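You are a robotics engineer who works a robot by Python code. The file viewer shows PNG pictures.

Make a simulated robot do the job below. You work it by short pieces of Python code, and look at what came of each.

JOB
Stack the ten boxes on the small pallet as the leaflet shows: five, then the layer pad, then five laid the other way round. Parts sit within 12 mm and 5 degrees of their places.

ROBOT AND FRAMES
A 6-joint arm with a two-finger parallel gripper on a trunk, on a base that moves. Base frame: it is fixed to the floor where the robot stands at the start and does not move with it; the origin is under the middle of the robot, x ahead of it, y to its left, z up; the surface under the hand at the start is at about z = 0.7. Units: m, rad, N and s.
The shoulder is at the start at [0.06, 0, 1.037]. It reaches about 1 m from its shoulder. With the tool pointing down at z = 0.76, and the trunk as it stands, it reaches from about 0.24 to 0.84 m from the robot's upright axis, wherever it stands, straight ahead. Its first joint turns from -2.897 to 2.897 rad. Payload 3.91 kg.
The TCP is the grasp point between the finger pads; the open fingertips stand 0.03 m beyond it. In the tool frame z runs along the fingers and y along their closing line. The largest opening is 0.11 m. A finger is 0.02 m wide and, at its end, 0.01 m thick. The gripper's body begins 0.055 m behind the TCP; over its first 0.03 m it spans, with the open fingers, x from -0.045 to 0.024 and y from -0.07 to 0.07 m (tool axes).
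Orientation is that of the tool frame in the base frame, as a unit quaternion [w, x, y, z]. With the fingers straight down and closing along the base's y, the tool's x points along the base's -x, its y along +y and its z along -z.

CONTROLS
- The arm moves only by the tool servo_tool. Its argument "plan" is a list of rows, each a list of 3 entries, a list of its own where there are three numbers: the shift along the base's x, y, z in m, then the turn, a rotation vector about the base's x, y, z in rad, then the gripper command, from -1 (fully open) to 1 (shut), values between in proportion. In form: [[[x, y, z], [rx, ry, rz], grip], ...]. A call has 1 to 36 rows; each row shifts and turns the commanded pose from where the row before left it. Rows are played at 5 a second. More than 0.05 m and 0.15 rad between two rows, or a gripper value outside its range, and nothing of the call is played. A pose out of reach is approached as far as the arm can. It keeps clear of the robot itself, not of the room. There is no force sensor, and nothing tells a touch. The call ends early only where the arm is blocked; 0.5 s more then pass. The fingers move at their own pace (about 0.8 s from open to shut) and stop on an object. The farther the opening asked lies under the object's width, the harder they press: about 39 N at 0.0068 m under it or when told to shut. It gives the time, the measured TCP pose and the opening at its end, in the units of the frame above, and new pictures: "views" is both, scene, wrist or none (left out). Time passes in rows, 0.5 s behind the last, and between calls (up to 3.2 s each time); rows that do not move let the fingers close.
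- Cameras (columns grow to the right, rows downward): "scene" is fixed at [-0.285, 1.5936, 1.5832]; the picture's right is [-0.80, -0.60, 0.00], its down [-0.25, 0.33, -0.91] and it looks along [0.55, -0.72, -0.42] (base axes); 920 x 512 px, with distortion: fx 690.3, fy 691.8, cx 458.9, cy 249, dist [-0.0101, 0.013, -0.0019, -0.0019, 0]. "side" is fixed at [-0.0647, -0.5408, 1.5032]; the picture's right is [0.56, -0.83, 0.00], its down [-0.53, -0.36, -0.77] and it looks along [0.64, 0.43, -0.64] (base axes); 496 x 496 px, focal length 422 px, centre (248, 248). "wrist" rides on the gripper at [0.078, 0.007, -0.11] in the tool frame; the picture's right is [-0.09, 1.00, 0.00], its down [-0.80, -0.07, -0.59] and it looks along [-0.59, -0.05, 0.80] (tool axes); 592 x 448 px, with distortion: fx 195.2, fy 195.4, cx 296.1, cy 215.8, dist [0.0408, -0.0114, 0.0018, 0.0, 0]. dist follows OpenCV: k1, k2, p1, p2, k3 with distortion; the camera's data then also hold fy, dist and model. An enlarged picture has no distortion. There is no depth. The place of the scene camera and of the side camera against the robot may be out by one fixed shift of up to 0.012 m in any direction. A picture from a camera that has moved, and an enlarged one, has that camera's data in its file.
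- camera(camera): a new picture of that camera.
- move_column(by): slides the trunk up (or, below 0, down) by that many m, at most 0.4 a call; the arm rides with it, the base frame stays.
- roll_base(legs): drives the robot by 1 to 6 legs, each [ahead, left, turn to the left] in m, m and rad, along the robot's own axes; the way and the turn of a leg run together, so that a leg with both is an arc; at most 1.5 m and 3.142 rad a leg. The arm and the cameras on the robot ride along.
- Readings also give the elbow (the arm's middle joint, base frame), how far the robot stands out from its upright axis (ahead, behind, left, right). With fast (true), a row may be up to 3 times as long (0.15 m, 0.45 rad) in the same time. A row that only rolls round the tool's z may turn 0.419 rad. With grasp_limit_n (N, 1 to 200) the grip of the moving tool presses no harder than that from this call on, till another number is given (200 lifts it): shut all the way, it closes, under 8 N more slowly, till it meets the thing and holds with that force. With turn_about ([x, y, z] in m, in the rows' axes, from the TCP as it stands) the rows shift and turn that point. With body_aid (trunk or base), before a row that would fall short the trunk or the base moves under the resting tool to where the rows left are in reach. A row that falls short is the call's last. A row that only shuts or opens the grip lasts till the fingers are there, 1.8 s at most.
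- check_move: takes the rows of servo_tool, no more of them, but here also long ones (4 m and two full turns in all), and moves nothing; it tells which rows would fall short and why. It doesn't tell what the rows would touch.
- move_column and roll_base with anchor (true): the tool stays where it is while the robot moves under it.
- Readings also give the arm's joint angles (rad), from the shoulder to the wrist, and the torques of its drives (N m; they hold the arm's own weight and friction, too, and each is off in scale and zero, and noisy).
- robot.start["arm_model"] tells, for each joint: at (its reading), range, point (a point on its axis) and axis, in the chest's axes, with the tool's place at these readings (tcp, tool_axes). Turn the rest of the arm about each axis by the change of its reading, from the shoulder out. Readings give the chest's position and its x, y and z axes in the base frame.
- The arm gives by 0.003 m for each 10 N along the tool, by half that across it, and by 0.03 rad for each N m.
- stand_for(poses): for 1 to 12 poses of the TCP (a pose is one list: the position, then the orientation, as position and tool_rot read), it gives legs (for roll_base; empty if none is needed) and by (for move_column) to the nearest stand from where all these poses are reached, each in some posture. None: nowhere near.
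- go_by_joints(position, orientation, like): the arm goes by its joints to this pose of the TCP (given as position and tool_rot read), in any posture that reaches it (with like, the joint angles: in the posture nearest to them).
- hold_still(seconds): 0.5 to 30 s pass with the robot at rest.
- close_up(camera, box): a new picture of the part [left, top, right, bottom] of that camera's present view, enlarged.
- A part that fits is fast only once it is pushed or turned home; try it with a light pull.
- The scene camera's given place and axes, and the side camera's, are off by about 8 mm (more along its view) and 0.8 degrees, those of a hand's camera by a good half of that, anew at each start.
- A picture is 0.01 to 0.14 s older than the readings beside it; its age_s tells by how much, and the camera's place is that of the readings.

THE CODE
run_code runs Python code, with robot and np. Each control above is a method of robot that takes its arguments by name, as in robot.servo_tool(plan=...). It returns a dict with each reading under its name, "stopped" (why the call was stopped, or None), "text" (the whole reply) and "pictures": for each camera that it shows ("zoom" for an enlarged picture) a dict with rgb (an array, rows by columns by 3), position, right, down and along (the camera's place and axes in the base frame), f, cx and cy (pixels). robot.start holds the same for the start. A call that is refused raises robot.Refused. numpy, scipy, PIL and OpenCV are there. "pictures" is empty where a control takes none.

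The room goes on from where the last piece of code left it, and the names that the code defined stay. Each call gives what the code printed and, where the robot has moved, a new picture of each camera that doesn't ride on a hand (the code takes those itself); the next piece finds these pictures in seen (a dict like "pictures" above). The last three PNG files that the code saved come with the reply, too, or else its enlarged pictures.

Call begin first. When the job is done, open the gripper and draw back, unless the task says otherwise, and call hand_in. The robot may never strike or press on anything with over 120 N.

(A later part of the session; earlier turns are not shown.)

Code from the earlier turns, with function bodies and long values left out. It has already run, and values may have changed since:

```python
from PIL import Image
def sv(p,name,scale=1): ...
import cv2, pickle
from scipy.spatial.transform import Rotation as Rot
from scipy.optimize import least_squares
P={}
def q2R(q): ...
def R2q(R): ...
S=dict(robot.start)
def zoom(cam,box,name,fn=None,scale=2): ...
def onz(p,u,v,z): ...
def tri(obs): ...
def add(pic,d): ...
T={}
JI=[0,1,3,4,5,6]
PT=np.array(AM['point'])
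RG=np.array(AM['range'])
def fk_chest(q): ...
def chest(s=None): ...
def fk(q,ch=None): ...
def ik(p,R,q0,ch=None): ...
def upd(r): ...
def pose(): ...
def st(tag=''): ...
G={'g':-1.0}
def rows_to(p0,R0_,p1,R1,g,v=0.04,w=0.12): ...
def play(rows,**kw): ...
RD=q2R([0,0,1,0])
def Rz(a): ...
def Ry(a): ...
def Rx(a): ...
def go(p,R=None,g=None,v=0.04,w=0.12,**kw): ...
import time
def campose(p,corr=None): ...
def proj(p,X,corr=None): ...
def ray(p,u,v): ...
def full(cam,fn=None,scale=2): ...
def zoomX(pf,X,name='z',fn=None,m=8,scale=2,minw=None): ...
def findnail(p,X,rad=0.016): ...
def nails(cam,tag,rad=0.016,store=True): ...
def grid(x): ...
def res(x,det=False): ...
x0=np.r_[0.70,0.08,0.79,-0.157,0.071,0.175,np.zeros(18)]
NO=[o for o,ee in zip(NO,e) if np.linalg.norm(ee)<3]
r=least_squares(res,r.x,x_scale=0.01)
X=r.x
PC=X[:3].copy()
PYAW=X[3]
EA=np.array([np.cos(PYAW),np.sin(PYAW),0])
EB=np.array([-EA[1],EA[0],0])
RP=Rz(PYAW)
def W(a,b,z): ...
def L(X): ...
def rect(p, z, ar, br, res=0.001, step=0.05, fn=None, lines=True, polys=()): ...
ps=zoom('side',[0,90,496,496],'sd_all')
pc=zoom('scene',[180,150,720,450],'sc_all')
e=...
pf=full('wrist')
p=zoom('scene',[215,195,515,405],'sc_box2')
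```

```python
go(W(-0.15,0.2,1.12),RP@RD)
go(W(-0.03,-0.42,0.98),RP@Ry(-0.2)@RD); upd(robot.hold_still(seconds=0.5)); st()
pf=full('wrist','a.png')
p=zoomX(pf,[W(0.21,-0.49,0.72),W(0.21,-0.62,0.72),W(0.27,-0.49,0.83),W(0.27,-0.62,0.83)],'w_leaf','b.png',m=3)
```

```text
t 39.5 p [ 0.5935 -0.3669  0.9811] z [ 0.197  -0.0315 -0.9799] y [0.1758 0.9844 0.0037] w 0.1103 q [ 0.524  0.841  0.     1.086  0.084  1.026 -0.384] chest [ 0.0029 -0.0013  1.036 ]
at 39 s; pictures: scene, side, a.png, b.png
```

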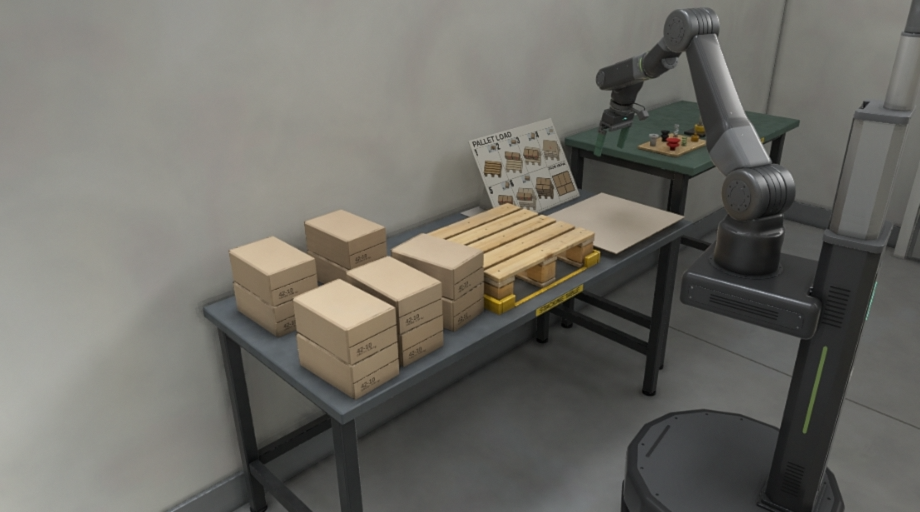

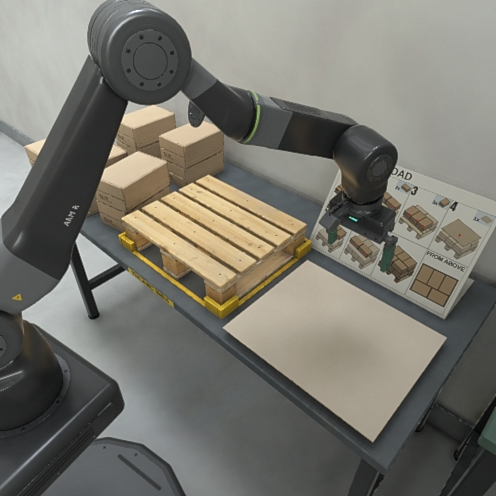

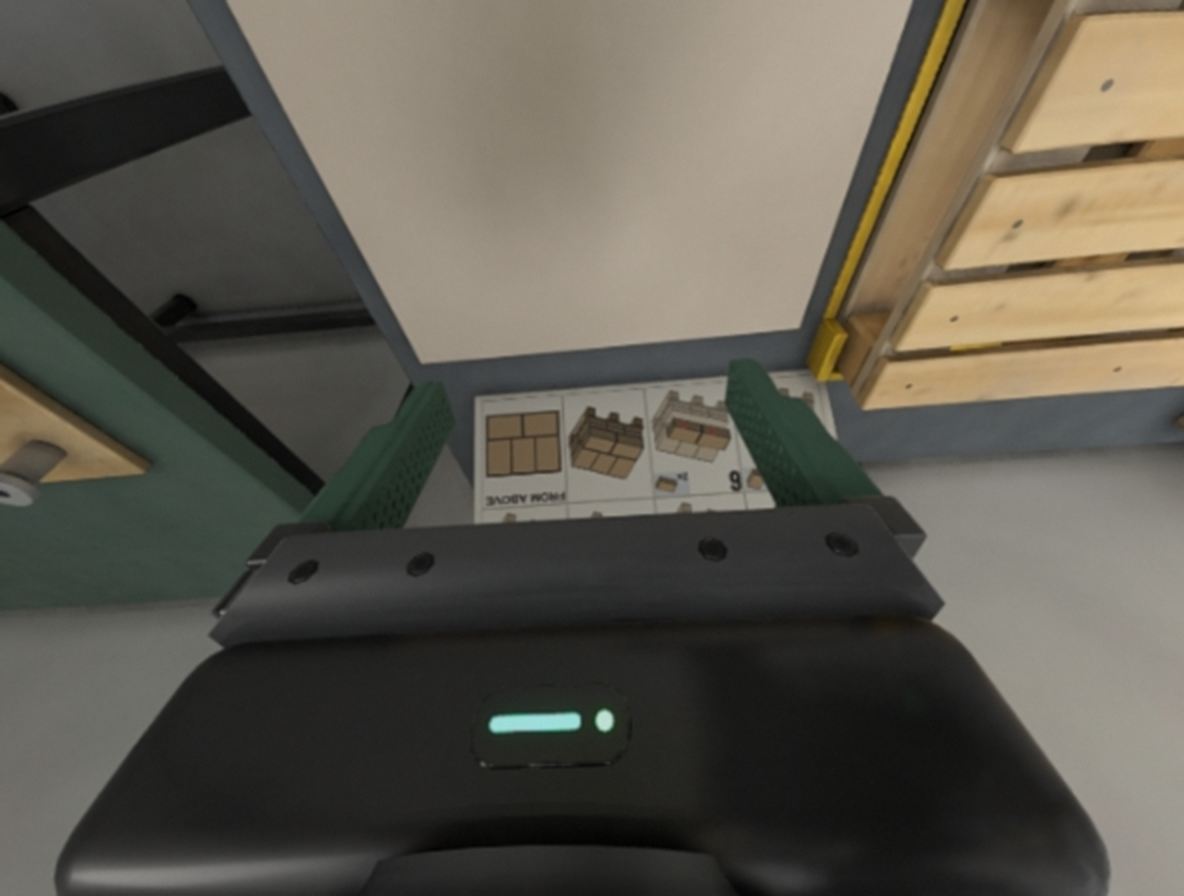

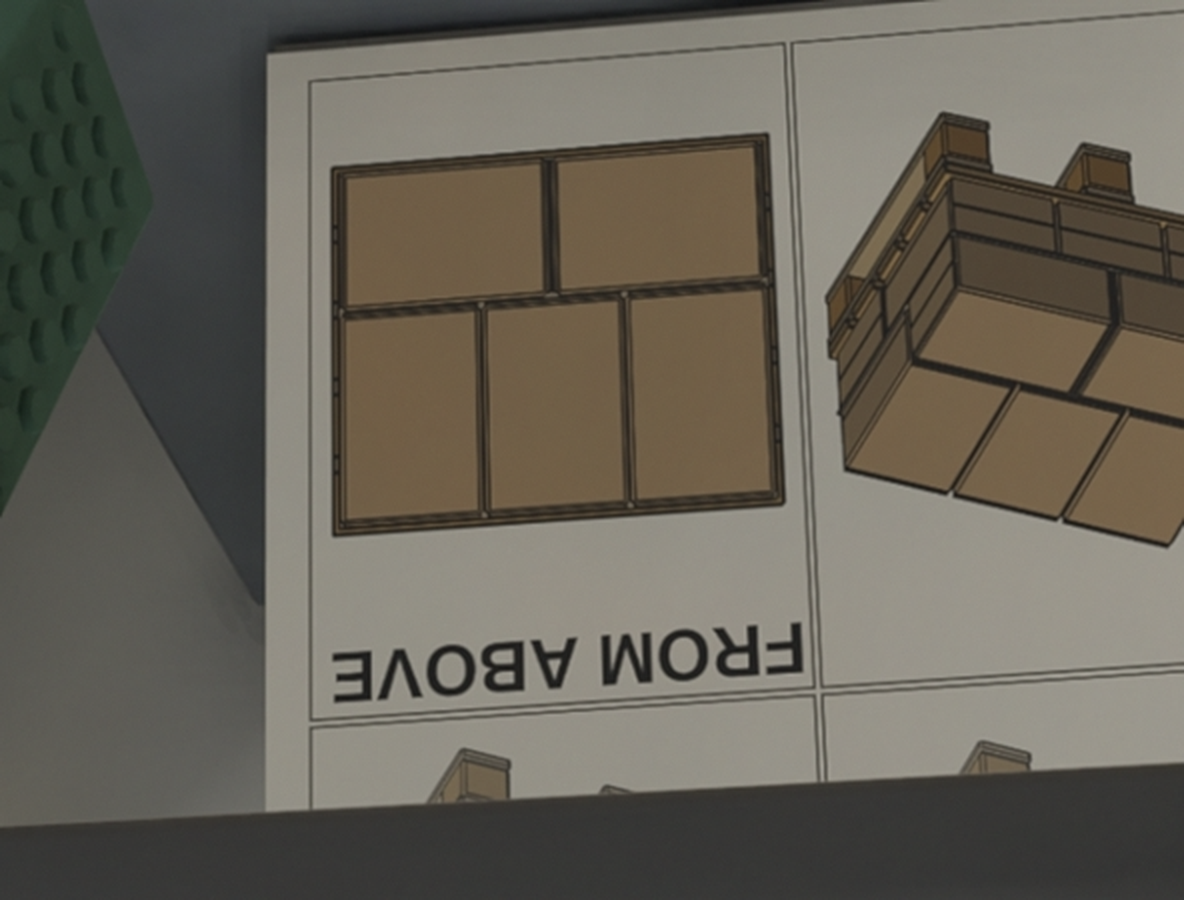

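```python
src=np.float32([[784,503],[334,536],[332,167],[768,133]])/2-0.5
s=2600; dst=np.float32([[0,0],[0.405,0],[0.405,0.34],[0,0.34]])*s+40
im=cv2.warpPerspective(P['w_leaf']['rgb'],cv2.getPerspectiveTransform(src,dst),(int(0.405*s)+80,int(.34*s)+80),flags=cv2.INTER_CUBIC)
Image.fromarray(np.clip(im*1.6,0,255).astype('uint8')).save('a.png')
zoom('side',[200,120,440,360],'sd_wr','b.png')
go(W(-0.18,-0.42,1.05),RP@RD); upd(robot.hold_still(seconds=0.5)); st()
pf=full('wrist'); p=zoomX(pf,[W(a,b,0.72) for a in(-0.23,0.16) for b in (-0.2,-0.68)],'w_pad')
rect(p,0.724,(-0.26,0.2),(-0.72,-0.18),0.0005,fn='c.png');
```

```text
t 41.4 p [ 0.4468 -0.3422  1.0506] z [ 0.006  -0.0005 -1.    ] y [0.1793 0.9838 0.0005] w 0.1103 q [ 0.6    0.565  0.     1.354  0.003  1.215 -0.424] chest [ 0.0006 -0.0005  1.0364]
at 41 s; pictures: scene, side, a.png, b.png, c.png
```

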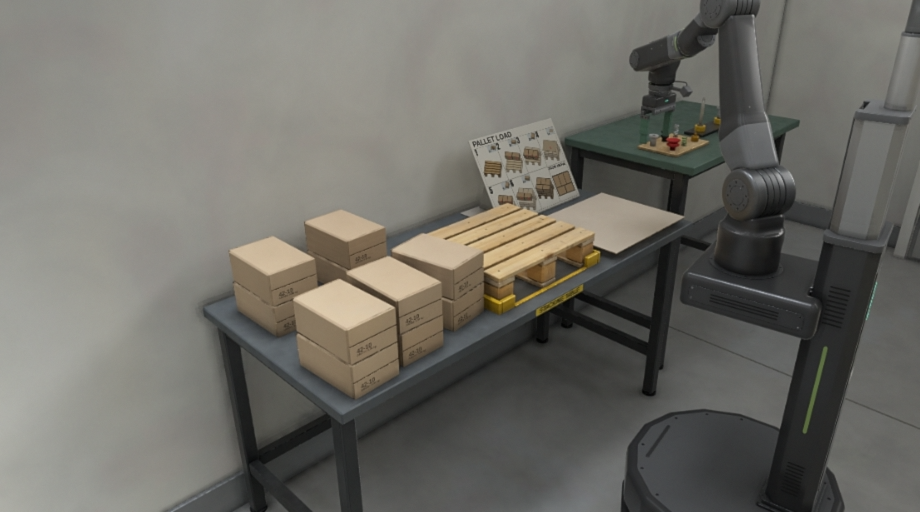

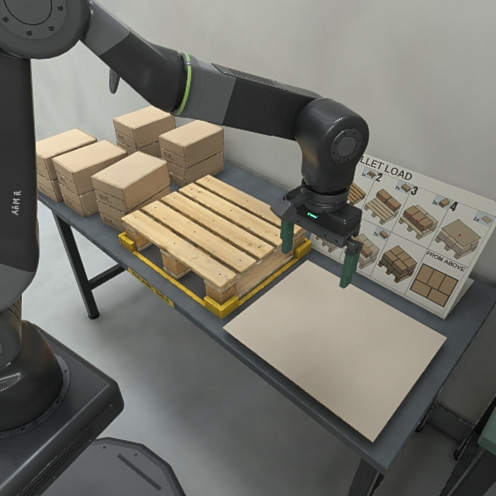

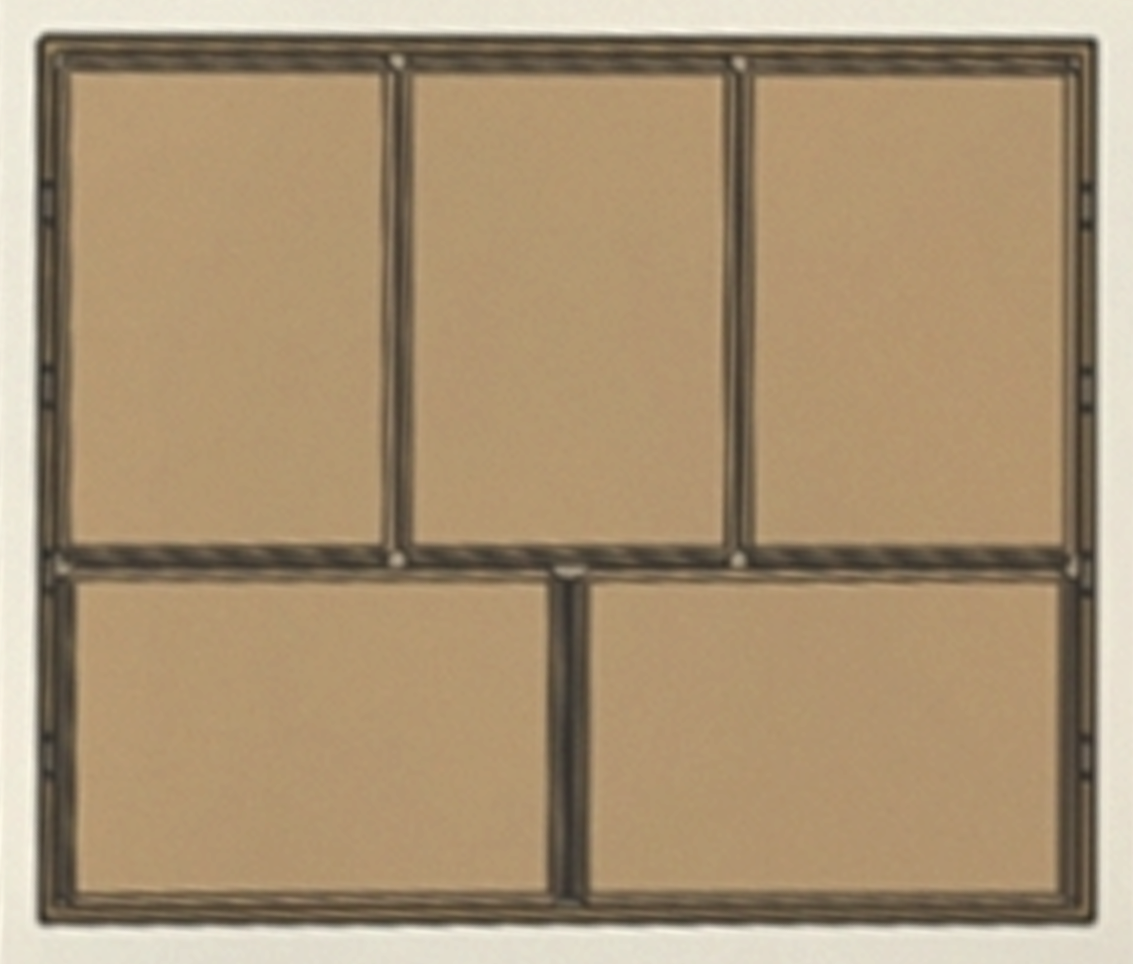

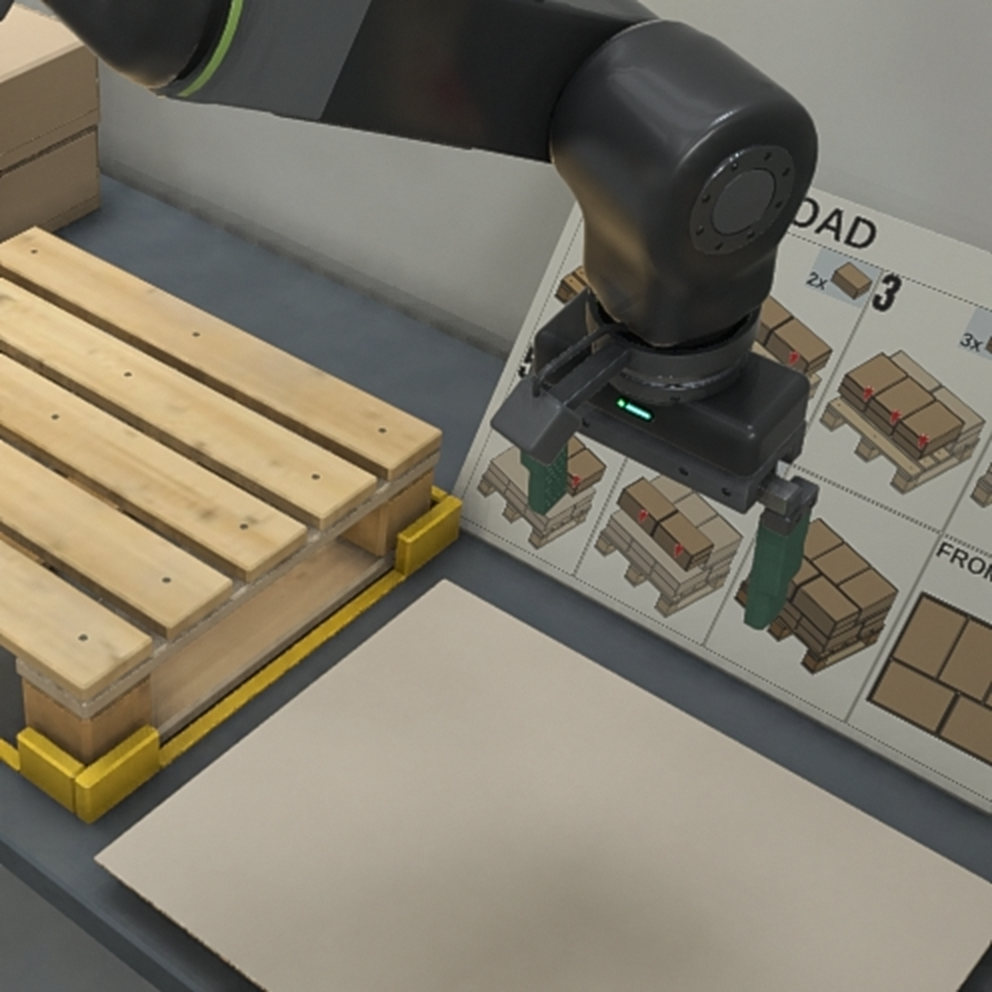

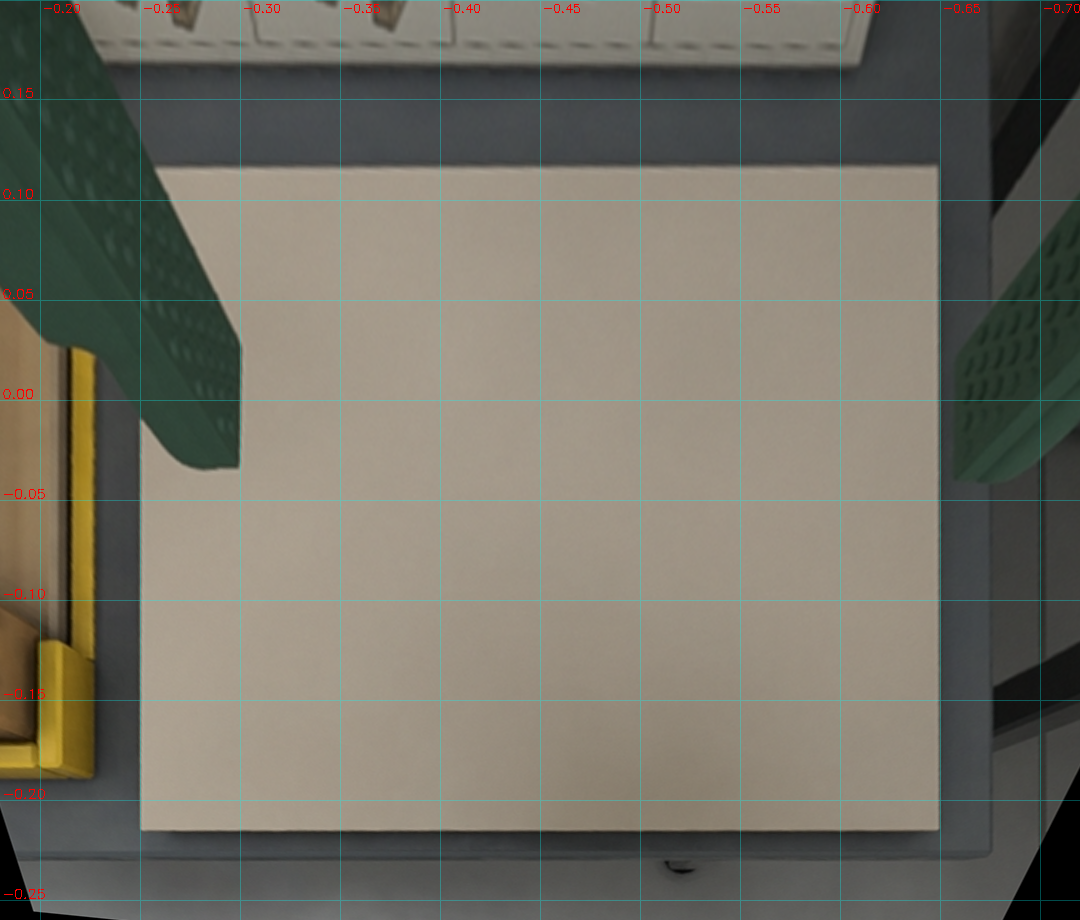

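```python
BL,BW,BH=0.195,0.129,0.085; ZT=0.701; ZP=0.7965
LAT=np.array([0.1163,0.9932,0])
def seg(a,b,n): return [np.array(a)+(np.array(b)-np.array(a))*t for t in np.linspace(0,1,n)]
FW=np.array([0.4930,-0.0505,0.188]); WW=np.array([0.4917,-0.1159,0.185])
SPH=[(1,p,0.07,'upper') for p in seg(PT[1]-0.06*LAT,PT[3]-0.06*LAT,6)]+[(3,PT[3]+0.03*LAT,0.07,'elbow')]+[(3,p,0.06,'fore0') for p in seg(PT[3],PT[4],3)]+[(3,PT[4]+np.array([-0.04,0,-0.05]),0.035,'hook')]
SPH+=[(4,p,0.052,'fore') for p in seg(PT[4],FW,6)]+[(5,WW,0.058,'wrist'),(5,WW+0.03*LAT,0.055,'wrist'),(5,WW-0.02*LAT,0.052,'wrist'),(5,WW-[0,0,0.045],0.05,'wrist'),(5,WW-[0,0,0.085],0.047,'flange')]
def boxpts(lo,hi,n=(3,3,3)):
    return np.array([[x,y,z] for x in np.linspace(lo[0],hi[0],n[0]) for y in np.linspace(lo[1],hi[1],n[1]) for z in np.linspace(lo[2],hi[2],n[2])])
TB=boxpts([-0.045,-0.07,-0.10],[0.024,0.07,-0.055],(4,7,3)); TC=boxpts([0.055,-0.018,-0.15],[0.105,0.032,-0.095])
def fingers(w): 
    o=[]
    for s in(1,-1):
        o.append(boxpts([-0.01,s*w/2,0.005],[0.01,s*(w/2+0.01),0.03],(2,2,3))); o.append(boxpts([-0.011,s*w/2,-0.055],[0.011,s*(w/2+0.016),0.003],(2,2,4)))
    return np.vstack(o)
def robot_pts(q,ch=None,w=0.11,held=None):
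    c,C=ch or chest(); p,R,fr=fk_chest(q); p=c+C@p; R=C@R
    X=[c+C@(fr[j][0]@x+fr[j][1]) for j,x,r,n in SPH]; rad=[s[2] for s in SPH]; nm=[s[3] for s in SPH]
    for pts,n in((TB,'body'),(TC,'cam'),(fingers(w),'finger'))+(((held,'held'),) if held is not None else ()):
        X+=list(p+pts@R.T); rad+=[0]*len(pts); nm+=[n]*len(pts)
    return np.array(X),np.array(rad),np.array(nm)
BOX={'At':[-0.0535,0.305,0.167,ZT+BH],'Ab':[-0.056,0.303,0.167,ZT],'Bt':[-0.0875,0.4745,-0.02,ZT+BH],'Bb':[-0.089,0.476,-0.02,ZT],'Ct':[-0.105,0.627,0.026,ZT+BH],'Cb':[-0.107,0.627,0.026,ZT],
     'Dt':[0.249,0.368,0.025,ZT+BH],'Db':[0.249,0.368,0.025,ZT],'Et':[0.221,0.607,0.0,ZT+BH],'Eb':[0.221,0.607,0,ZT]}
def obb(lo,hi): lo=np.array(lo);hi=np.array(hi); return ((lo+hi)/2,np.eye(3),(hi-lo)/2)
ENV={'table':obb([-0.227,-0.69,0.665],[0.41,0.735,ZT]),'pallet':obb([-0.17,-0.2025,ZT],[0.17,0.2025,ZP]),'brack':obb([-0.183,-0.217,ZT],[0.183,0.217,0.737]),
     'wall':obb([0.41,-3,0],[0.6,3,3]),'pad':obb([-0.215,-0.65,ZT],[0.118,-0.25,0.726]),'green':obb([-0.4,-2,0],[0.41,-0.80,0.95]),
     'legL':obb([-0.215,0.66,0],[-0.15,0.72,0.67]),'legR':obb([-0.215,-0.68,0],[-0.15,-0.61,0.67])}
ENV['leaf']=(np.array([0.195+0.145*np.sin(0.42)+0.05*np.cos(0.42),-0.41,0.70+0.145*np.cos(0.42)-0.05*np.sin(0.42)]),Ry(0.42),np.array([0.05,0.215,0.16]))
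def envs():
    E=dict(ENV)
    for k,(a,b,y,z) in BOX.items(): E[k]=(np.array([a,b,z+BH/2]),Rz(y),np.array([BL,BW,BH])/2)
    return E
def clear(q,ch=None,w=0.11,held=None,skip=(),n=3):
    X,rad,nm=robot_pts(q,ch,w,held); Y=L(X); out={}
    for k,(c,R,h) in envs().items():
        d=np.abs((Y-c)@R)-h; dd=np.linalg.norm(np.maximum(d,0),axis=1)+np.minimum(d.max(1),0)-rad
        for part in set(nm):
            if k in skip or (part,k) in skip: continue
            out[(str(part),k)]=dd[nm==part].min()
    return [(k,round(float(v),4)) for k,v in sorted(out.items(),key=lambda t:t[1])[:n]]
EDG=[(0,1),(0,2),(0,4),(1,3),(1,5),(2,3),(2,6),(3,7),(4,5),(4,6),(5,7),(6,7)]
def overlay(p,fn,keys=(),rob=False,scale=2,extra=()):
    im=cv2.resize(np.ascontiguousarray(p['rgb']).astype('uint8'),None,fx=scale,fy=scale,interpolation=cv2.INTER_CUBIC); E=envs()
    o,Rc=campose(p)
    for it in [E[k] for k in keys]+list(extra):
        c,R,h=it; V=np.array([W(*(c+R@(h*np.array([i,j,l])))) for i in(-1,1) for j in(-1,1) for l in(-1,1)])
        for i,j in EDG:
            s=np.array(seg(V[i],V[j],12)); s=s[(s-o)@Rc[:,2]>0.03]
            if len(s)>1: cv2.polylines(im,[np.clip((proj(p,s)*scale-.5)*16,-1e6,1e6).astype(np.int32)],False,(255,0,255),1,cv2.LINE_AA,4)
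    if rob:
        X,rad,nm=robot_pts(S['joint angles'],None,S['width']); uv=proj(p,X)*scale
        for x,r_,u in zip(X,rad,uv):
            z=(x-o)@Rc[:,2]
            if z>0.1: cv2.circle(im,(int(u[0]),int(u[1])),max(1,int(r_*p['f']*scale/z)),(0,255,0),1)
    Image.fromarray(im).save(fn)
overlay(full('side'),'a.png',envs().keys()-{'wall'},True); overlay(zoom('scene',[200,0,920,400],'z'),'b.png',envs().keys()-{'wall'},True,1.5)
print(L(tri([('sd_pal',533,839),('sc_pal',1227,381)])[0]))
```

```text
[-0.2143 -0.2538  0.7282]
at 41 s; pictures: a.png, b.png
```

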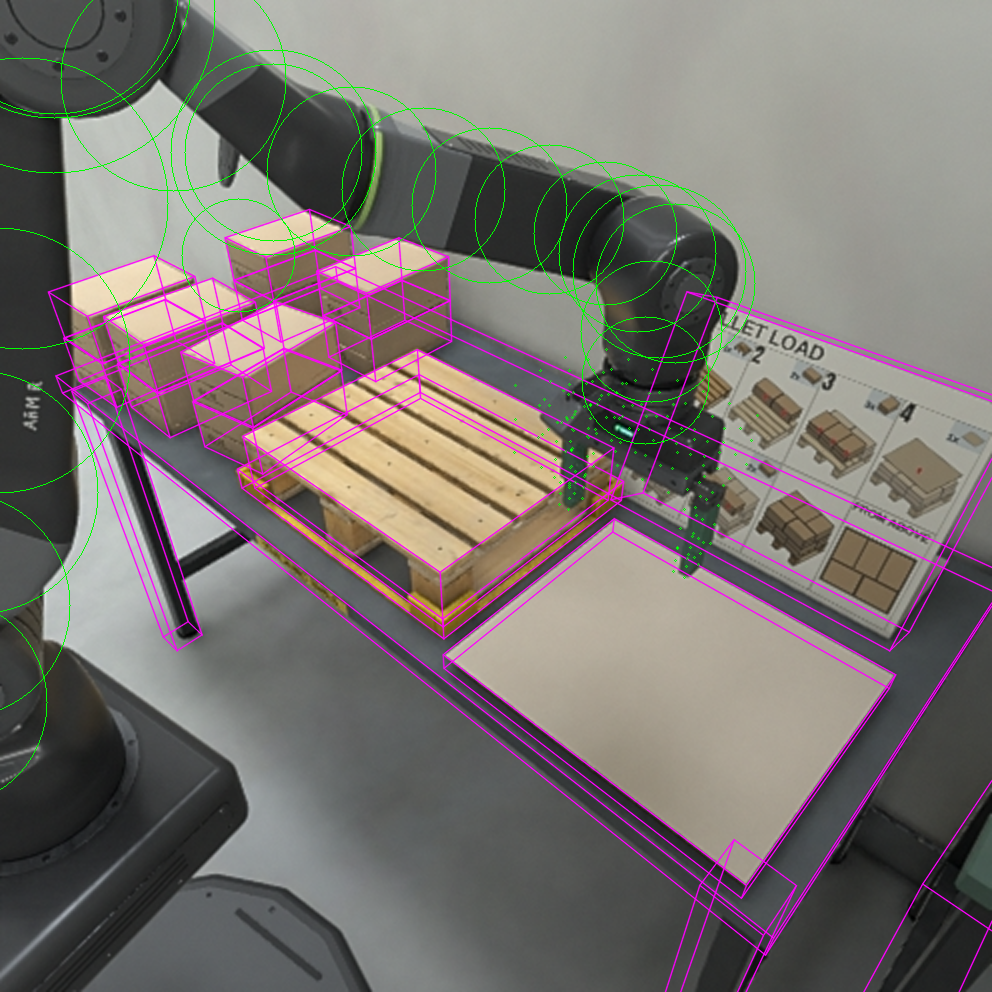

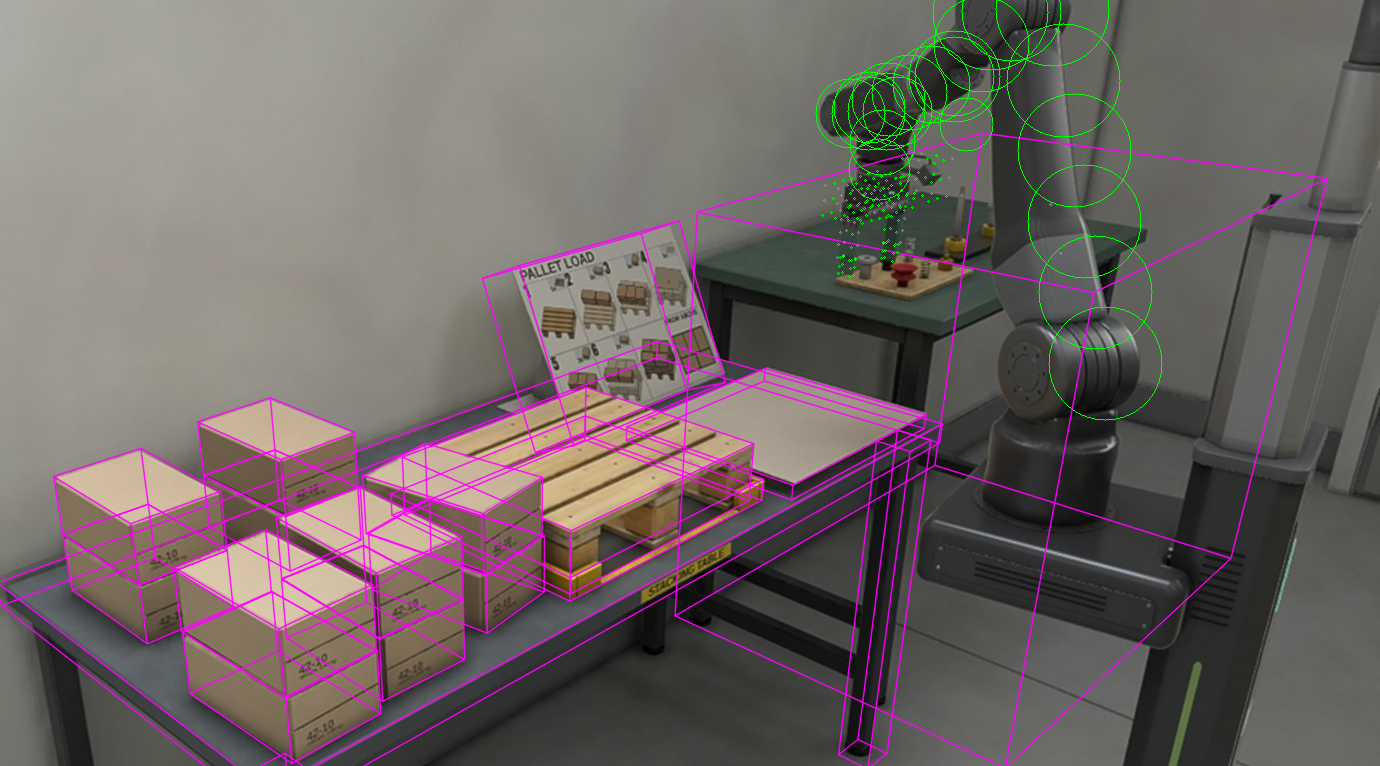

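```python
SPH=[(1,p,0.07,'upper') for p in seg(PT[1]+0.06*LAT,PT[3]+0.06*LAT,6)]+[(3,PT[3]-0.02*LAT,0.075,'elbow')]+[s for s in SPH if s[3] not in('upper','elbow','hook')]
ENV['pad']=obb([-0.215,-0.651,ZT],[0.118,-0.252,0.728])
def TR(yaw=0,pitch=np.pi/2,roll=0): return Rz(PYAW+yaw)@Ry(-(np.pi/2-pitch))@RD@Rz(roll)
H2=np.pi/2
def mkch(a,b,h=0,z=1.036): return W(a,b,z),Rz(PYAW+h)
def allik(p,R,ch):
    out=[]; d=ch[1].T@(p-0.2*R[:,2]-ch[0]); q0=-np.arctan2(d[1],d[0]-0.06)
    for j4,j5 in[(0,1),(0,-1),(1.6,1),(-1.6,1),(1.6,-1),(-1.6,-1)]:
        for j6 in(-1.5,1.5):
            q,e=ik(p,R,[q0,0.8,0,1.5,j4,j5,j6],ch)
            if e<1e-3 and not any(np.abs(q-o).max()<0.05 for o in out): out.append(q)
    return out
def show(nm,p,R,ch,**kw):
    sols=allik(p,R,ch)
    if not sols: print('  ',nm,'none')
    for q in sols: print('  ',nm,q[JI].round(2),clear(q,ch,n=2,**kw))
print(L(chest()[0]))
t=time.time()
for base in[(-0.7,-0.1),(-0.65,-0.45),(-0.7,0.2)]:
    ch=mkch(*base); print(base)
    show('right L1',W(0.09,-0.24,0.84),TR(H2,0,H2),ch,skip=[('finger','pallet')])
    show('pickA',W(-0.19,0.28,0.83),TR(0.167,0,H2),ch,skip=[('finger','At'),('finger','Ab')])
    show('pickB',W(-0.22,0.47,0.83),TR(0,0,H2),ch,skip=[('finger','Bt'),('finger','Bb')])
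    show('front',W(-0.21,0,0.84),TR(0,0,H2),ch,skip=[('finger','pallet')])
print(time.time()-t)
```

```text
[-0.6764 -0.1874  1.0364]
(-0.7, -0.1)
   right L1 none
   pickA [-0.83  1.32  1.74 -2.48  1.51 -1.62] [(('finger', 'brack'), 0.0571), (('finger', 'table'), 0.058)]
   pickA [-1.04  1.29  1.51  0.9  -1.35  1.31] [(('finger', 'brack'), 0.0571), (('finger', 'table'), 0.058)]
   pickB [-1.17  1.45  1.17 -1.92  1.38 -2.05] [(('finger', 'table'), 0.058), (('body', 'table'), 0.0761)]
   pickB [-1.23  1.41  0.89  1.34 -1.32  0.76] [(('finger', 'table'), 0.058), (('body', 'table'), 0.0761)]
   front [-0.63  1.37  2.    0.64 -1.76  1.71] [(('finger', 'brack'), 0.038), (('finger', 'table'), 0.068)]
(-0.65, -0.45)
   right L1 [-0.01  1.5   0.59  1.57  1.57 -0.52] [(('finger', 'brack'), 0.0377), (('finger', 'pad'), 0.041)]
   right L1 [-0.01  1.55  0.86 -1.56 -1.57  2.31] [(('fore', 'pad'), 0.0215), (('wrist', 'pad'), 0.037)]
   pickA [-1.27  1.67  0.57 -1.88  1.2  -2.42] [(('finger', 'brack'), 0.0571), (('finger', 'table'), 0.058)]
   pickA [-1.31  1.61  0.34  1.4  -1.17  0.41] [(('finger', 'brack'), 0.0571), (('finger', 'table'), 0.058)]
   pickB none
   front [-1.14  1.32  1.63 -1.99  1.49 -1.75] [(('finger', 'brack'), 0.038), (('finger', 'table'), 0.068)]
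   front [-1.24  1.28  1.33  1.28 -1.4   1.07] [(('finger', 'brack'), 0.038), (('finger', 'table'), 0.068)]
(-0.7, 0.2)
   right L1 none
   pickA [-0.43  1.41  2.03  0.28 -1.86  1.65] [(('finger', 'brack'), 0.0571), (('finger', 'table'), 0.058)]
   pickB [-0.76  1.34  1.97 -2.37  1.69 -1.46] [(('finger', 'table'), 0.058), (('body', 'table'), 0.0761)]
   pickB [-1.    1.3   1.71  1.   -1.5   1.46] [(('finger', 'table'), 0.058), (('body', 'table'), 0.0761)]
   front [ 0.87  1.3   1.85  2.28  1.57 -1.58] [(('finger', 'brack'), 0.038), (('finger', 'table'), 0.068)]
   front [ 0.54  1.34  2.07 -0.56 -1.8   1.43] [(('finger', 'brack'), 0.038), (('finger', 'table'), 0.068)]
7.767749071121216
at 41 s; pictures: none, as the robot has not moved
```

```python
def interp(p0,R0_,p1,R1,t): return p0+(np.array(p1)-p0)*t,Rot.from_rotvec(Rot.from_matrix(R1@R0_.T).as_rotvec()*t).as_matrix()@R0_
HELD={'pts':None}
def simulate(way,q=None,ch=None,skip=(),w=None,start=None):
    q=np.array(S['joint angles'] if q is None else q); p0,R0_=start or pose(); worst={}; mj=0; me=0; lim=9
    w=S['width'] if w is None else w
    for p1,R1 in way:
        n=int(max(1,np.linalg.norm(p1-p0)/0.025,np.linalg.norm(Rot.from_matrix(R1@R0_.T).as_rotvec())/0.1)+0.999)
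        for i in range(1,n+1):
            qn,e=ik(*interp(p0,R0_,p1,R1,i/n),q,ch); mj=max(mj,np.abs(qn-q).max()); me=max(me,e); q=qn
            lim=min(lim,np.minimum(q-RG[:,0],RG[:,1]-q)[JI].min())
            for k,v in clear(q,ch,w,HELD['pts'],skip,4): worst[k]=min(worst.get(k,9),v)
        p0,R0_=p1,R1
    return dict(q=q,err=round(me,4),jump=round(mj,2),lim=round(lim,2),cl=sorted(worst.items(),key=lambda t:t[1])[:3])
def mv(way,g=None,v=0.04,w=0.12,skip=(),minc=0.008,fine=0,say=False,**kw):
    if isinstance(way,tuple): way=[way]
    way=[(np.array(p,float),R) for p,R in way]
    s=simulate(way,skip=skip)
    if say: print(s)
    if s['err']>0.003 or s['jump']>0.6 or s['cl'][0][1]<minc: print(s); raise RuntimeError('plan rejected')
    if g is not None: G['g']=g
    p0,R0_=pose(); rows=[]
    for p1,R1 in way: rows+=rows_to(p0,R0_,p1,R1,G['g'],v,w); p0,R0_=p1,R1
    r=play(rows,**kw)
    if r.get('stopped'): print(r['text']); raise RuntimeError('stopped')
    for i in range(fine):
        p,R=pose()
        if np.linalg.norm(p-p0)<0.0012 and np.linalg.norm(Rot.from_matrix(R0_@R.T).as_rotvec())<0.006: break
        play(rows_to(p,R,p0,R0_,G['g']))
    p,R=pose(); return (L(p)-L(p0)).round(4),Rot.from_matrix(R@R0_.T).as_rotvec().round(3)
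def jway(p,R,like):
    q0=np.array(S['joint angles']); q1,e=ik(p,R,like); assert e<1e-3,e
    pm,Rm=pose(); pf_,Rf=fk(q0); n=int(np.abs(q1-q0).max()/0.1)+1; way=[]
    for i in range(1,n+1):
        t=i/n; pp,RR=fk(q0+(q1-q0)*t); way.append((pp+(pm-pf_)*(1-t),RR))
    way[-1]=(np.array(p),R); return way
def grip(g,n=1,**kw):
    G['g']=g; play([[[0,0,0],[0,0,0],float(g)]]*n,**kw); return S['width']
def gw(w): return 1-2*w/0.11
def base():
    c,C=chest(); l=L(c); return np.array([l[0],l[1],np.arctan2(C[1,0],C[0,0])-PYAW])
def drive(a,b,h=0):
    a0,b0,h0=base(); d=Rz(-h0)[:2,:2]@np.array([a-a0,b-b0]); legs=[]
    if np.linalg.norm(d)>0.005: legs.append([float(d[0]),float(d[1]),0.0])
    if abs(h-h0)>0.03: legs.append([0.0,0.0,float(h-h0)])
    if legs: r=upd(robot.roll_base(legs=legs))
    print('base',base(),'odo',S['robot x, y, heading'])
def s2(tag=''):
    p,R=pose(); print(tag,'t',S['time'],'L',L(p),'z',RP.T@R[:,2],'y',RP.T@R[:,1],'w',S['width'],'q',np.array(S['joint angles'])[JI])
print(mv((W(-0.2,-0.1,1.08),TR())))
drive(-0.68,0.2,0); s2()
print(mv((W(-0.13,0.0,1.08),TR()),fine=2)); s2()
nails('wrist','t1',0.02,False);
```

```text
(array([-0.0014,  0.001 ,  0.0026]), array([-0.004,  0.002, -0.002]))
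base [-0.6822  0.2018  0.0011] odo [0.0569, 0.3847, -0.153]
 t 47.4 L [-0.1994  0.2145  1.0824] z [-0.    -0.004 -1.   ] y [ 0.1603  0.9871 -0.004 ] w 0.1103 q [-0.185  0.344  1.578 -0.003  1.22   0.347]
(array([ 0.    ,  0.0001, -0.0018]), array([ 0.004, -0.   ,  0.002]))
 t 50.9 L [-0.13    0.0001  1.0782] z [-0.0003  0.004  -1.    ] y [-0.0023  1.      0.004 ] w 0.1103 q [ 0.272  0.574  1.253  0.003  1.312 -0.274]
t1 12 [('n00', [-0.001, -0.0]), ('n10', [-0.001, -0.0]), ('n30', [-0.002, 0.0]), ('n40', [-0.002, 0.0]), ('n01', [-0.001, -0.001]), ('n11', [-0.002, -0.0]), ('n21', [-0.002, -0.0]), ('n31', [-0.002, -0.0]), ('n41', [-0.003, -0.0]), ('n02', [-0.001, -0.001]), ('n12', [-0.002, -0.001]), ('n42', [-0.003, -0.001])]
at 51 s; pictures: scene, side, 106_zoom.png, 107_zoom.png, 108_zoom.png
```

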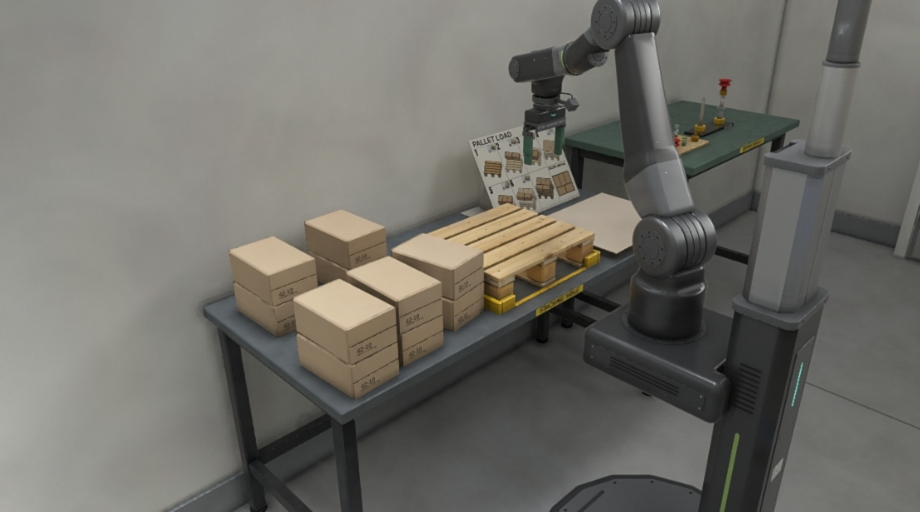

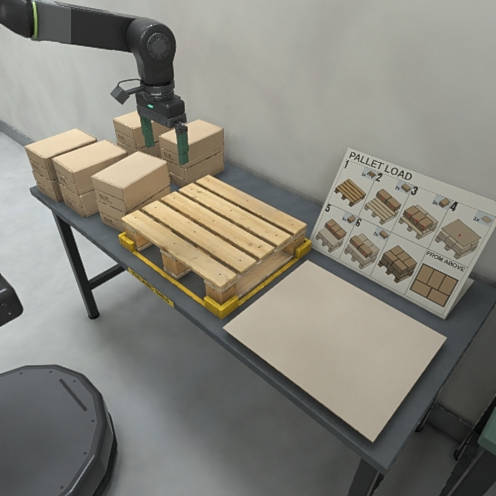

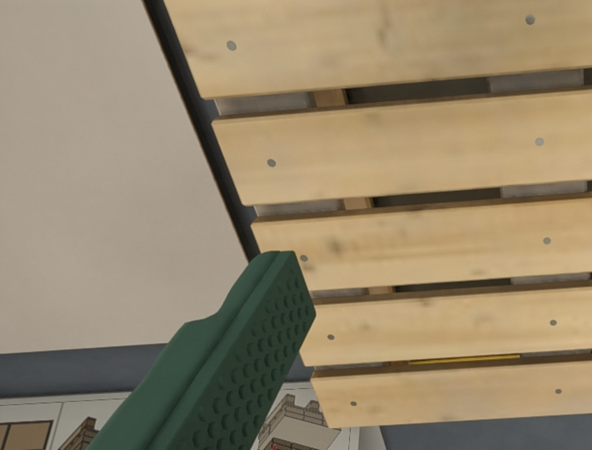

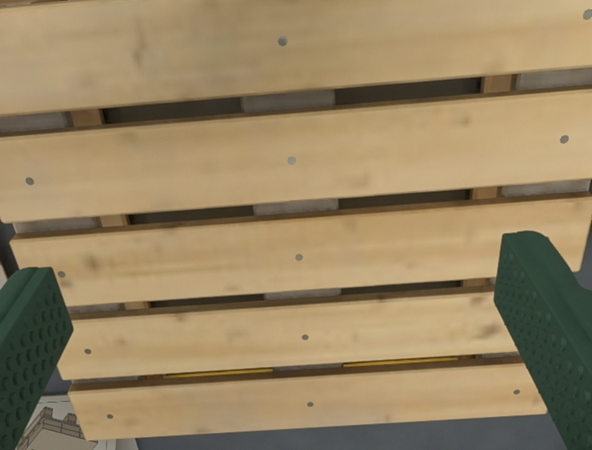

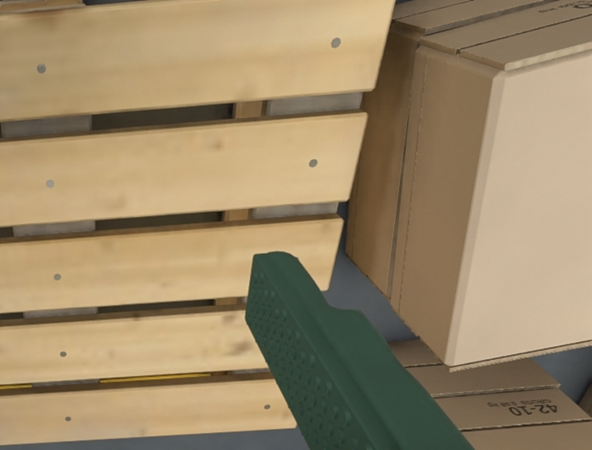

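```python
from scipy.ndimage import map_coordinates, gaussian_filter1d
def corners(a,b,y,l=None,w=None):
    l=l or BL; w=w or BW; R=Rz(y)[:2,:2]
    return np.array([[a,b]+R@np.array([i*l/2,j*w/2]) for i,j in((-1,-1),(-1,1),(1,1),(1,-1))])
def fittop(p,a,b,y,z,rng=0.010,l=None,w=None,edges=(0,1,2,3),absg=False):
    l=l or BL; w=w or BW
    g=p['rgb'].astype(float)@np.array([0.6,0.4,0.0]); R=Rz(y)[:2,:2]; pts=[]
    s=np.arange(-rng,rng+1e-9,0.0005)
    for ei,(n,hl,ht) in enumerate((((-1,0),l/2,w/2),((0,1),w/2,l/2),((1,0),l/2,w/2),((0,-1),w/2,l/2))):
        if ei not in edges: continue
        n=np.array(n,float); t=np.array([-n[1],n[0]])
        for u in np.linspace(-ht+0.012,ht-0.012,13):
            pr=0
            for du in(-0.003,-0.0015,0,0.0015,0.003):
                q=np.array([a,b])+((hl+s)[:,None]*n+(u+du)*t)@R.T
                uv=proj(p,np.array([PC[0],PC[1],z])+q[:,:1]*EA+q[:,1:]*EB)-0.5
                pr=pr+map_coordinates(g,[uv[:,1],uv[:,0]],order=1,cval=np.nan)/5
            if np.isnan(pr).any(): continue
            d=-gaussian_filter1d(pr,1.6,order=1,mode='nearest')
            if absg: d=np.abs(d)
            i=d.argmax()
            if d[i]<1.5 or i in(0,len(s)-1) or (pr[:max(1,i-4)].mean()<110 and not absg): continue
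            off=s[i]+0.0005*0.5*(d[i-1]-d[i+1])/(d[i-1]-2*d[i]+d[i+1])
            pts.append((ei,n,hl,np.array([a,b])+R@((hl+off)*n+u*t)))
    def f(x): return np.array([((q-x[:2])@Rz(x[2])[:2,:2]@n-hl)*1000 for ei,n,hl,q in pts])
    r=least_squares(lambda x:np.r_[f(x),(x-[a,b,y])*[5,5,0.5]],[a,b,y],loss='cauchy',f_scale=1.0,x_scale=[1,1,10]); e=f(r.x)
    info=[(int(sum(1 for k,t_ in enumerate(pts) if t_[0]==ei and abs(e[k])<2.5)),round(float(np.median([e[k] for k,t_ in enumerate(pts) if t_[0]==ei] or [0])),1)) for ei in range(4)]
    return r.x,info
def look(keys,cam='wrist',fn='a.png',update=True,rng=0.010,pf=None,m=0.05,res=0.0005):
    pf=pf or full(cam); C=np.vstack([corners(*BOX[k][:3]) for k in keys]); z=BOX[keys[0]][3]+BH-0.0015
    p=zoomX(pf,[W(*c,z) for c in C],m=12); polys=[]
    for k in keys:
        x,info=fittop(p,*BOX[k][:3],z,rng); x,info=fittop(p,*x,z,0.006)
        print(cam,k,x.round(4),'deg',round(np.degrees(x[2]),1),'d',(x-BOX[k][:3]).round(4),info); polys.append(corners(*x))
        if update: BOX[k][:3]=[float(v) for v in x]
    lo=C.min(0)-m; hi=C.max(0)+m
    if fn: rect(p,z,(lo[0],hi[0]),(lo[1],hi[1]),res,fn=fn,polys=polys)
    return p
look(['At','Bt','Ct','Dt','Et'],'scene','b.png',res=0.0008)
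look(['At','Bt','Ct','Dt','Et'],'side',None,update=False)
drive(-0.66,0.55,0)
print(mv((W(-0.08,0.39,1.10),TR()),fine=1)); s2()
look(['At','Bt'],'wrist','a.png');
```

```text
scene At [-0.0531  0.309   0.1755] deg 10.1 d [0.0004 0.004  0.0085] [(13, 0.7), (13, 0.1), (13, 0.7), (0, 3.7)]
scene Bt [-0.0877  0.4767 -0.0175] deg -1.0 d [-0.0002  0.0022  0.0025] [(13, 0.6), (13, 0.8), (13, 0.6), (13, 0.8)]
scene Ct [-0.106   0.6286  0.0297] deg 1.7 d [-0.001   0.0016  0.0037] [(13, 0.5), (13, 0.5), (13, 0.6), (13, 0.5)]
scene Dt [0.2477 0.3702 0.0361] deg 2.1 d [-0.0013  0.0022  0.0111] [(13, -0.7), (13, 2.0), (13, -1.0), (13, 0.5)]
scene Et [0.219  0.6105 0.0031] deg 0.2 d [-0.002   0.0035  0.0031] [(13, -0.5), (13, 0.4), (13, -1.3), (13, 0.4)]
side At [-0.0523  0.3054  0.1789] deg 10.2 d [ 0.0009 -0.0036  0.0033] [(13, 0.6), (13, 0.3), (13, 1.7), (0, 3.0)]
side Bt [-0.0882  0.4767 -0.0176] deg -1.0 d [-0.0004  0.     -0.0001] [(13, -0.2), (13, 0.2), (2, -4.1), (0, 4.7)]
side Ct [-0.1063  0.6292  0.028 ] deg 1.6 d [-0.0003  0.0006 -0.0017] [(13, -0.2), (13, 0.2), (0, -3.9), (0, 4.8)]
side Dt [0.2471 0.3676 0.0064] deg 0.4 d [-0.0006 -0.0025 -0.0298] [(9, -1.5), (6, 1.9), (13, -0.7), (8, 1.7)]
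side Et [0.2207 0.6112 0.0021] deg 0.1 d [ 0.0017  0.0007 -0.001 ] [(13, 0.0), (7, 0.0), (0, 0.0), (0, 5.0)]
base [-0.659   0.5492 -0.0002] odo [0.1316, 0.7251, -0.153]
(array([-0.0001,  0.0001, -0.0004]), array([ 0.004, -0.   ,  0.   ]))
 t 54.0 L [-0.0801  0.3901  1.0996] z [-0.0003  0.004  -1.    ] y [-0.0003  1.      0.004 ] w 0.1103 q [ 0.182  0.583  1.178  0.002  1.379 -0.182]
wrist At [-0.0509  0.3043  0.1721] deg 9.9 d [ 0.0022 -0.0048 -0.0034] [(12, 0.5), (13, -0.1), (10, 1.1), (13, 0.1)]
wrist Bt [-0.086   0.4733 -0.0214] deg -1.2 d [ 0.0017 -0.0034 -0.0039] [(13, 0.2), (13, 0.1), (7, 1.1), (12, 0.1)]
at 54 s; pictures: scene, side, b.png, a.png
```

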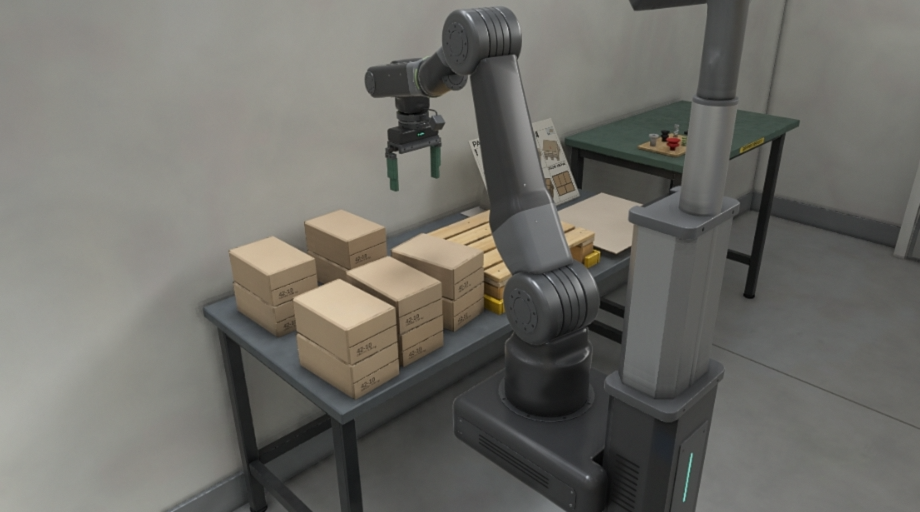

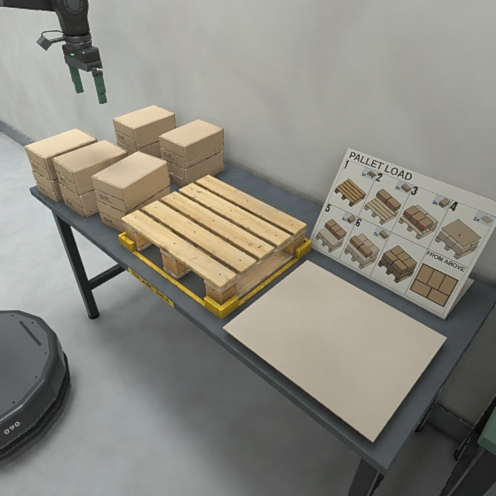

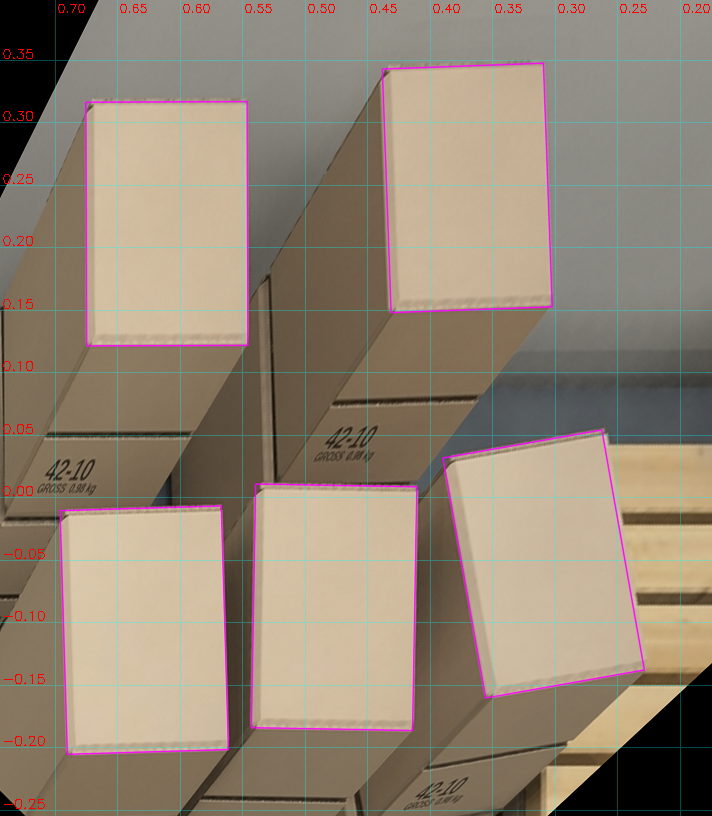

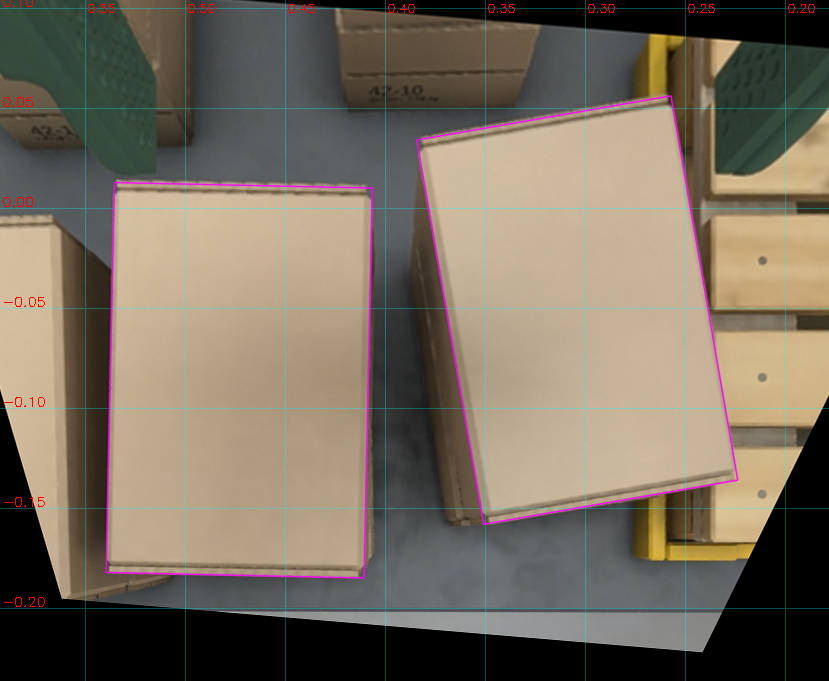

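```python
BL,BW=0.196,0.1295
def pushpose(bp,face,z,gap,tyaw_off,lat=0.0,dims=None):
    a,b,y=bp[:3]; l,w=dims or (BL,BW); n=np.array([(-1,0),(0,1),(1,0),(0,-1)][face],float); h=l/2 if face%2==0 else w/2
    q=np.array([a,b])+Rz(y)[:2,:2]@(n*(h+0.010+gap)+lat*np.array([-n[1],n[0]]))
    return W(q[0],q[1],z),TR(y+tyaw_off)
def push(k,face,tgt,toff=0.0,op=0.08,depth=0.05,gap=0.012,hover=0.03,lat=0.0,via=(),v=0.008,lift=True,skip=(),minc=0.006):
    bp=list(BOX[k]); top=bp[3]+BH; z=top-depth+0.03; zh=top+0.03+hover
    p,R=pose()
    ph,Rh=pushpose(bp,face,zh,gap,toff,lat)
    zz=max(zh,p[2]); way=[(np.array([p[0],p[1],zz]),R)] if zz>p[2]+0.003 else []
    mv(way+[(ph+[0,0,min(zz-zh,0.04)],Rh),(ph,Rh)],g=gw(op),fine=2,skip=skip,minc=minc)
    print('down',mv(pushpose(bp,face,z,gap,toff,lat),v=0.02,fine=1,skip=skip,minc=minc),S['width'])
    sk=list(skip)+[('finger',k)]
    old=BOX.pop(k)
    try:
        way=[pushpose(bp,face,z,0,toff,lat)]+[pushpose(x,face,z,0,toff,lat) for x in list(via)+[tgt]]
        print('pushed',mv(way,v=v,w=0.03,skip=skip,minc=minc))
    finally: BOX[k]=old
    BOX[k][:3]=[float(x) for x in tgt[:3]]
    if lift:
        mv(pushpose(tgt,face,z,0.010,toff,lat),v=0.01,skip=sk,minc=minc); mv(pushpose(tgt,face,zh,0.010,toff,lat),v=0.03,skip=sk,minc=minc)
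BOX['Ab'][:3]=[-0.053,0.304,0.16]
push('At',2,[-0.0509-0.063,0.3043-0.003,0.16],lift=False); s2()
full('wrist','a.png'); zoom('side',[15,95,215,295],'z','b.png');
```

```text
down (array([ 0.0001,  0.001 , -0.0008]), array([ 0.   , -0.002,  0.006])) 0.08
pushed (array([ 0.0026, -0.0007,  0.0031]), array([-0.006,  0.002,  0.   ]))
 t 61.3 L [-0.0047  0.3178  0.8541] z [-0.001  -0.0062 -1.    ] y [-0.1597  0.9871 -0.006 ] w 0.08 q [ 0.269  1.065  1.052 -0.007  1.023 -0.428]
at 61 s; pictures: scene, side, a.png, b.png
```

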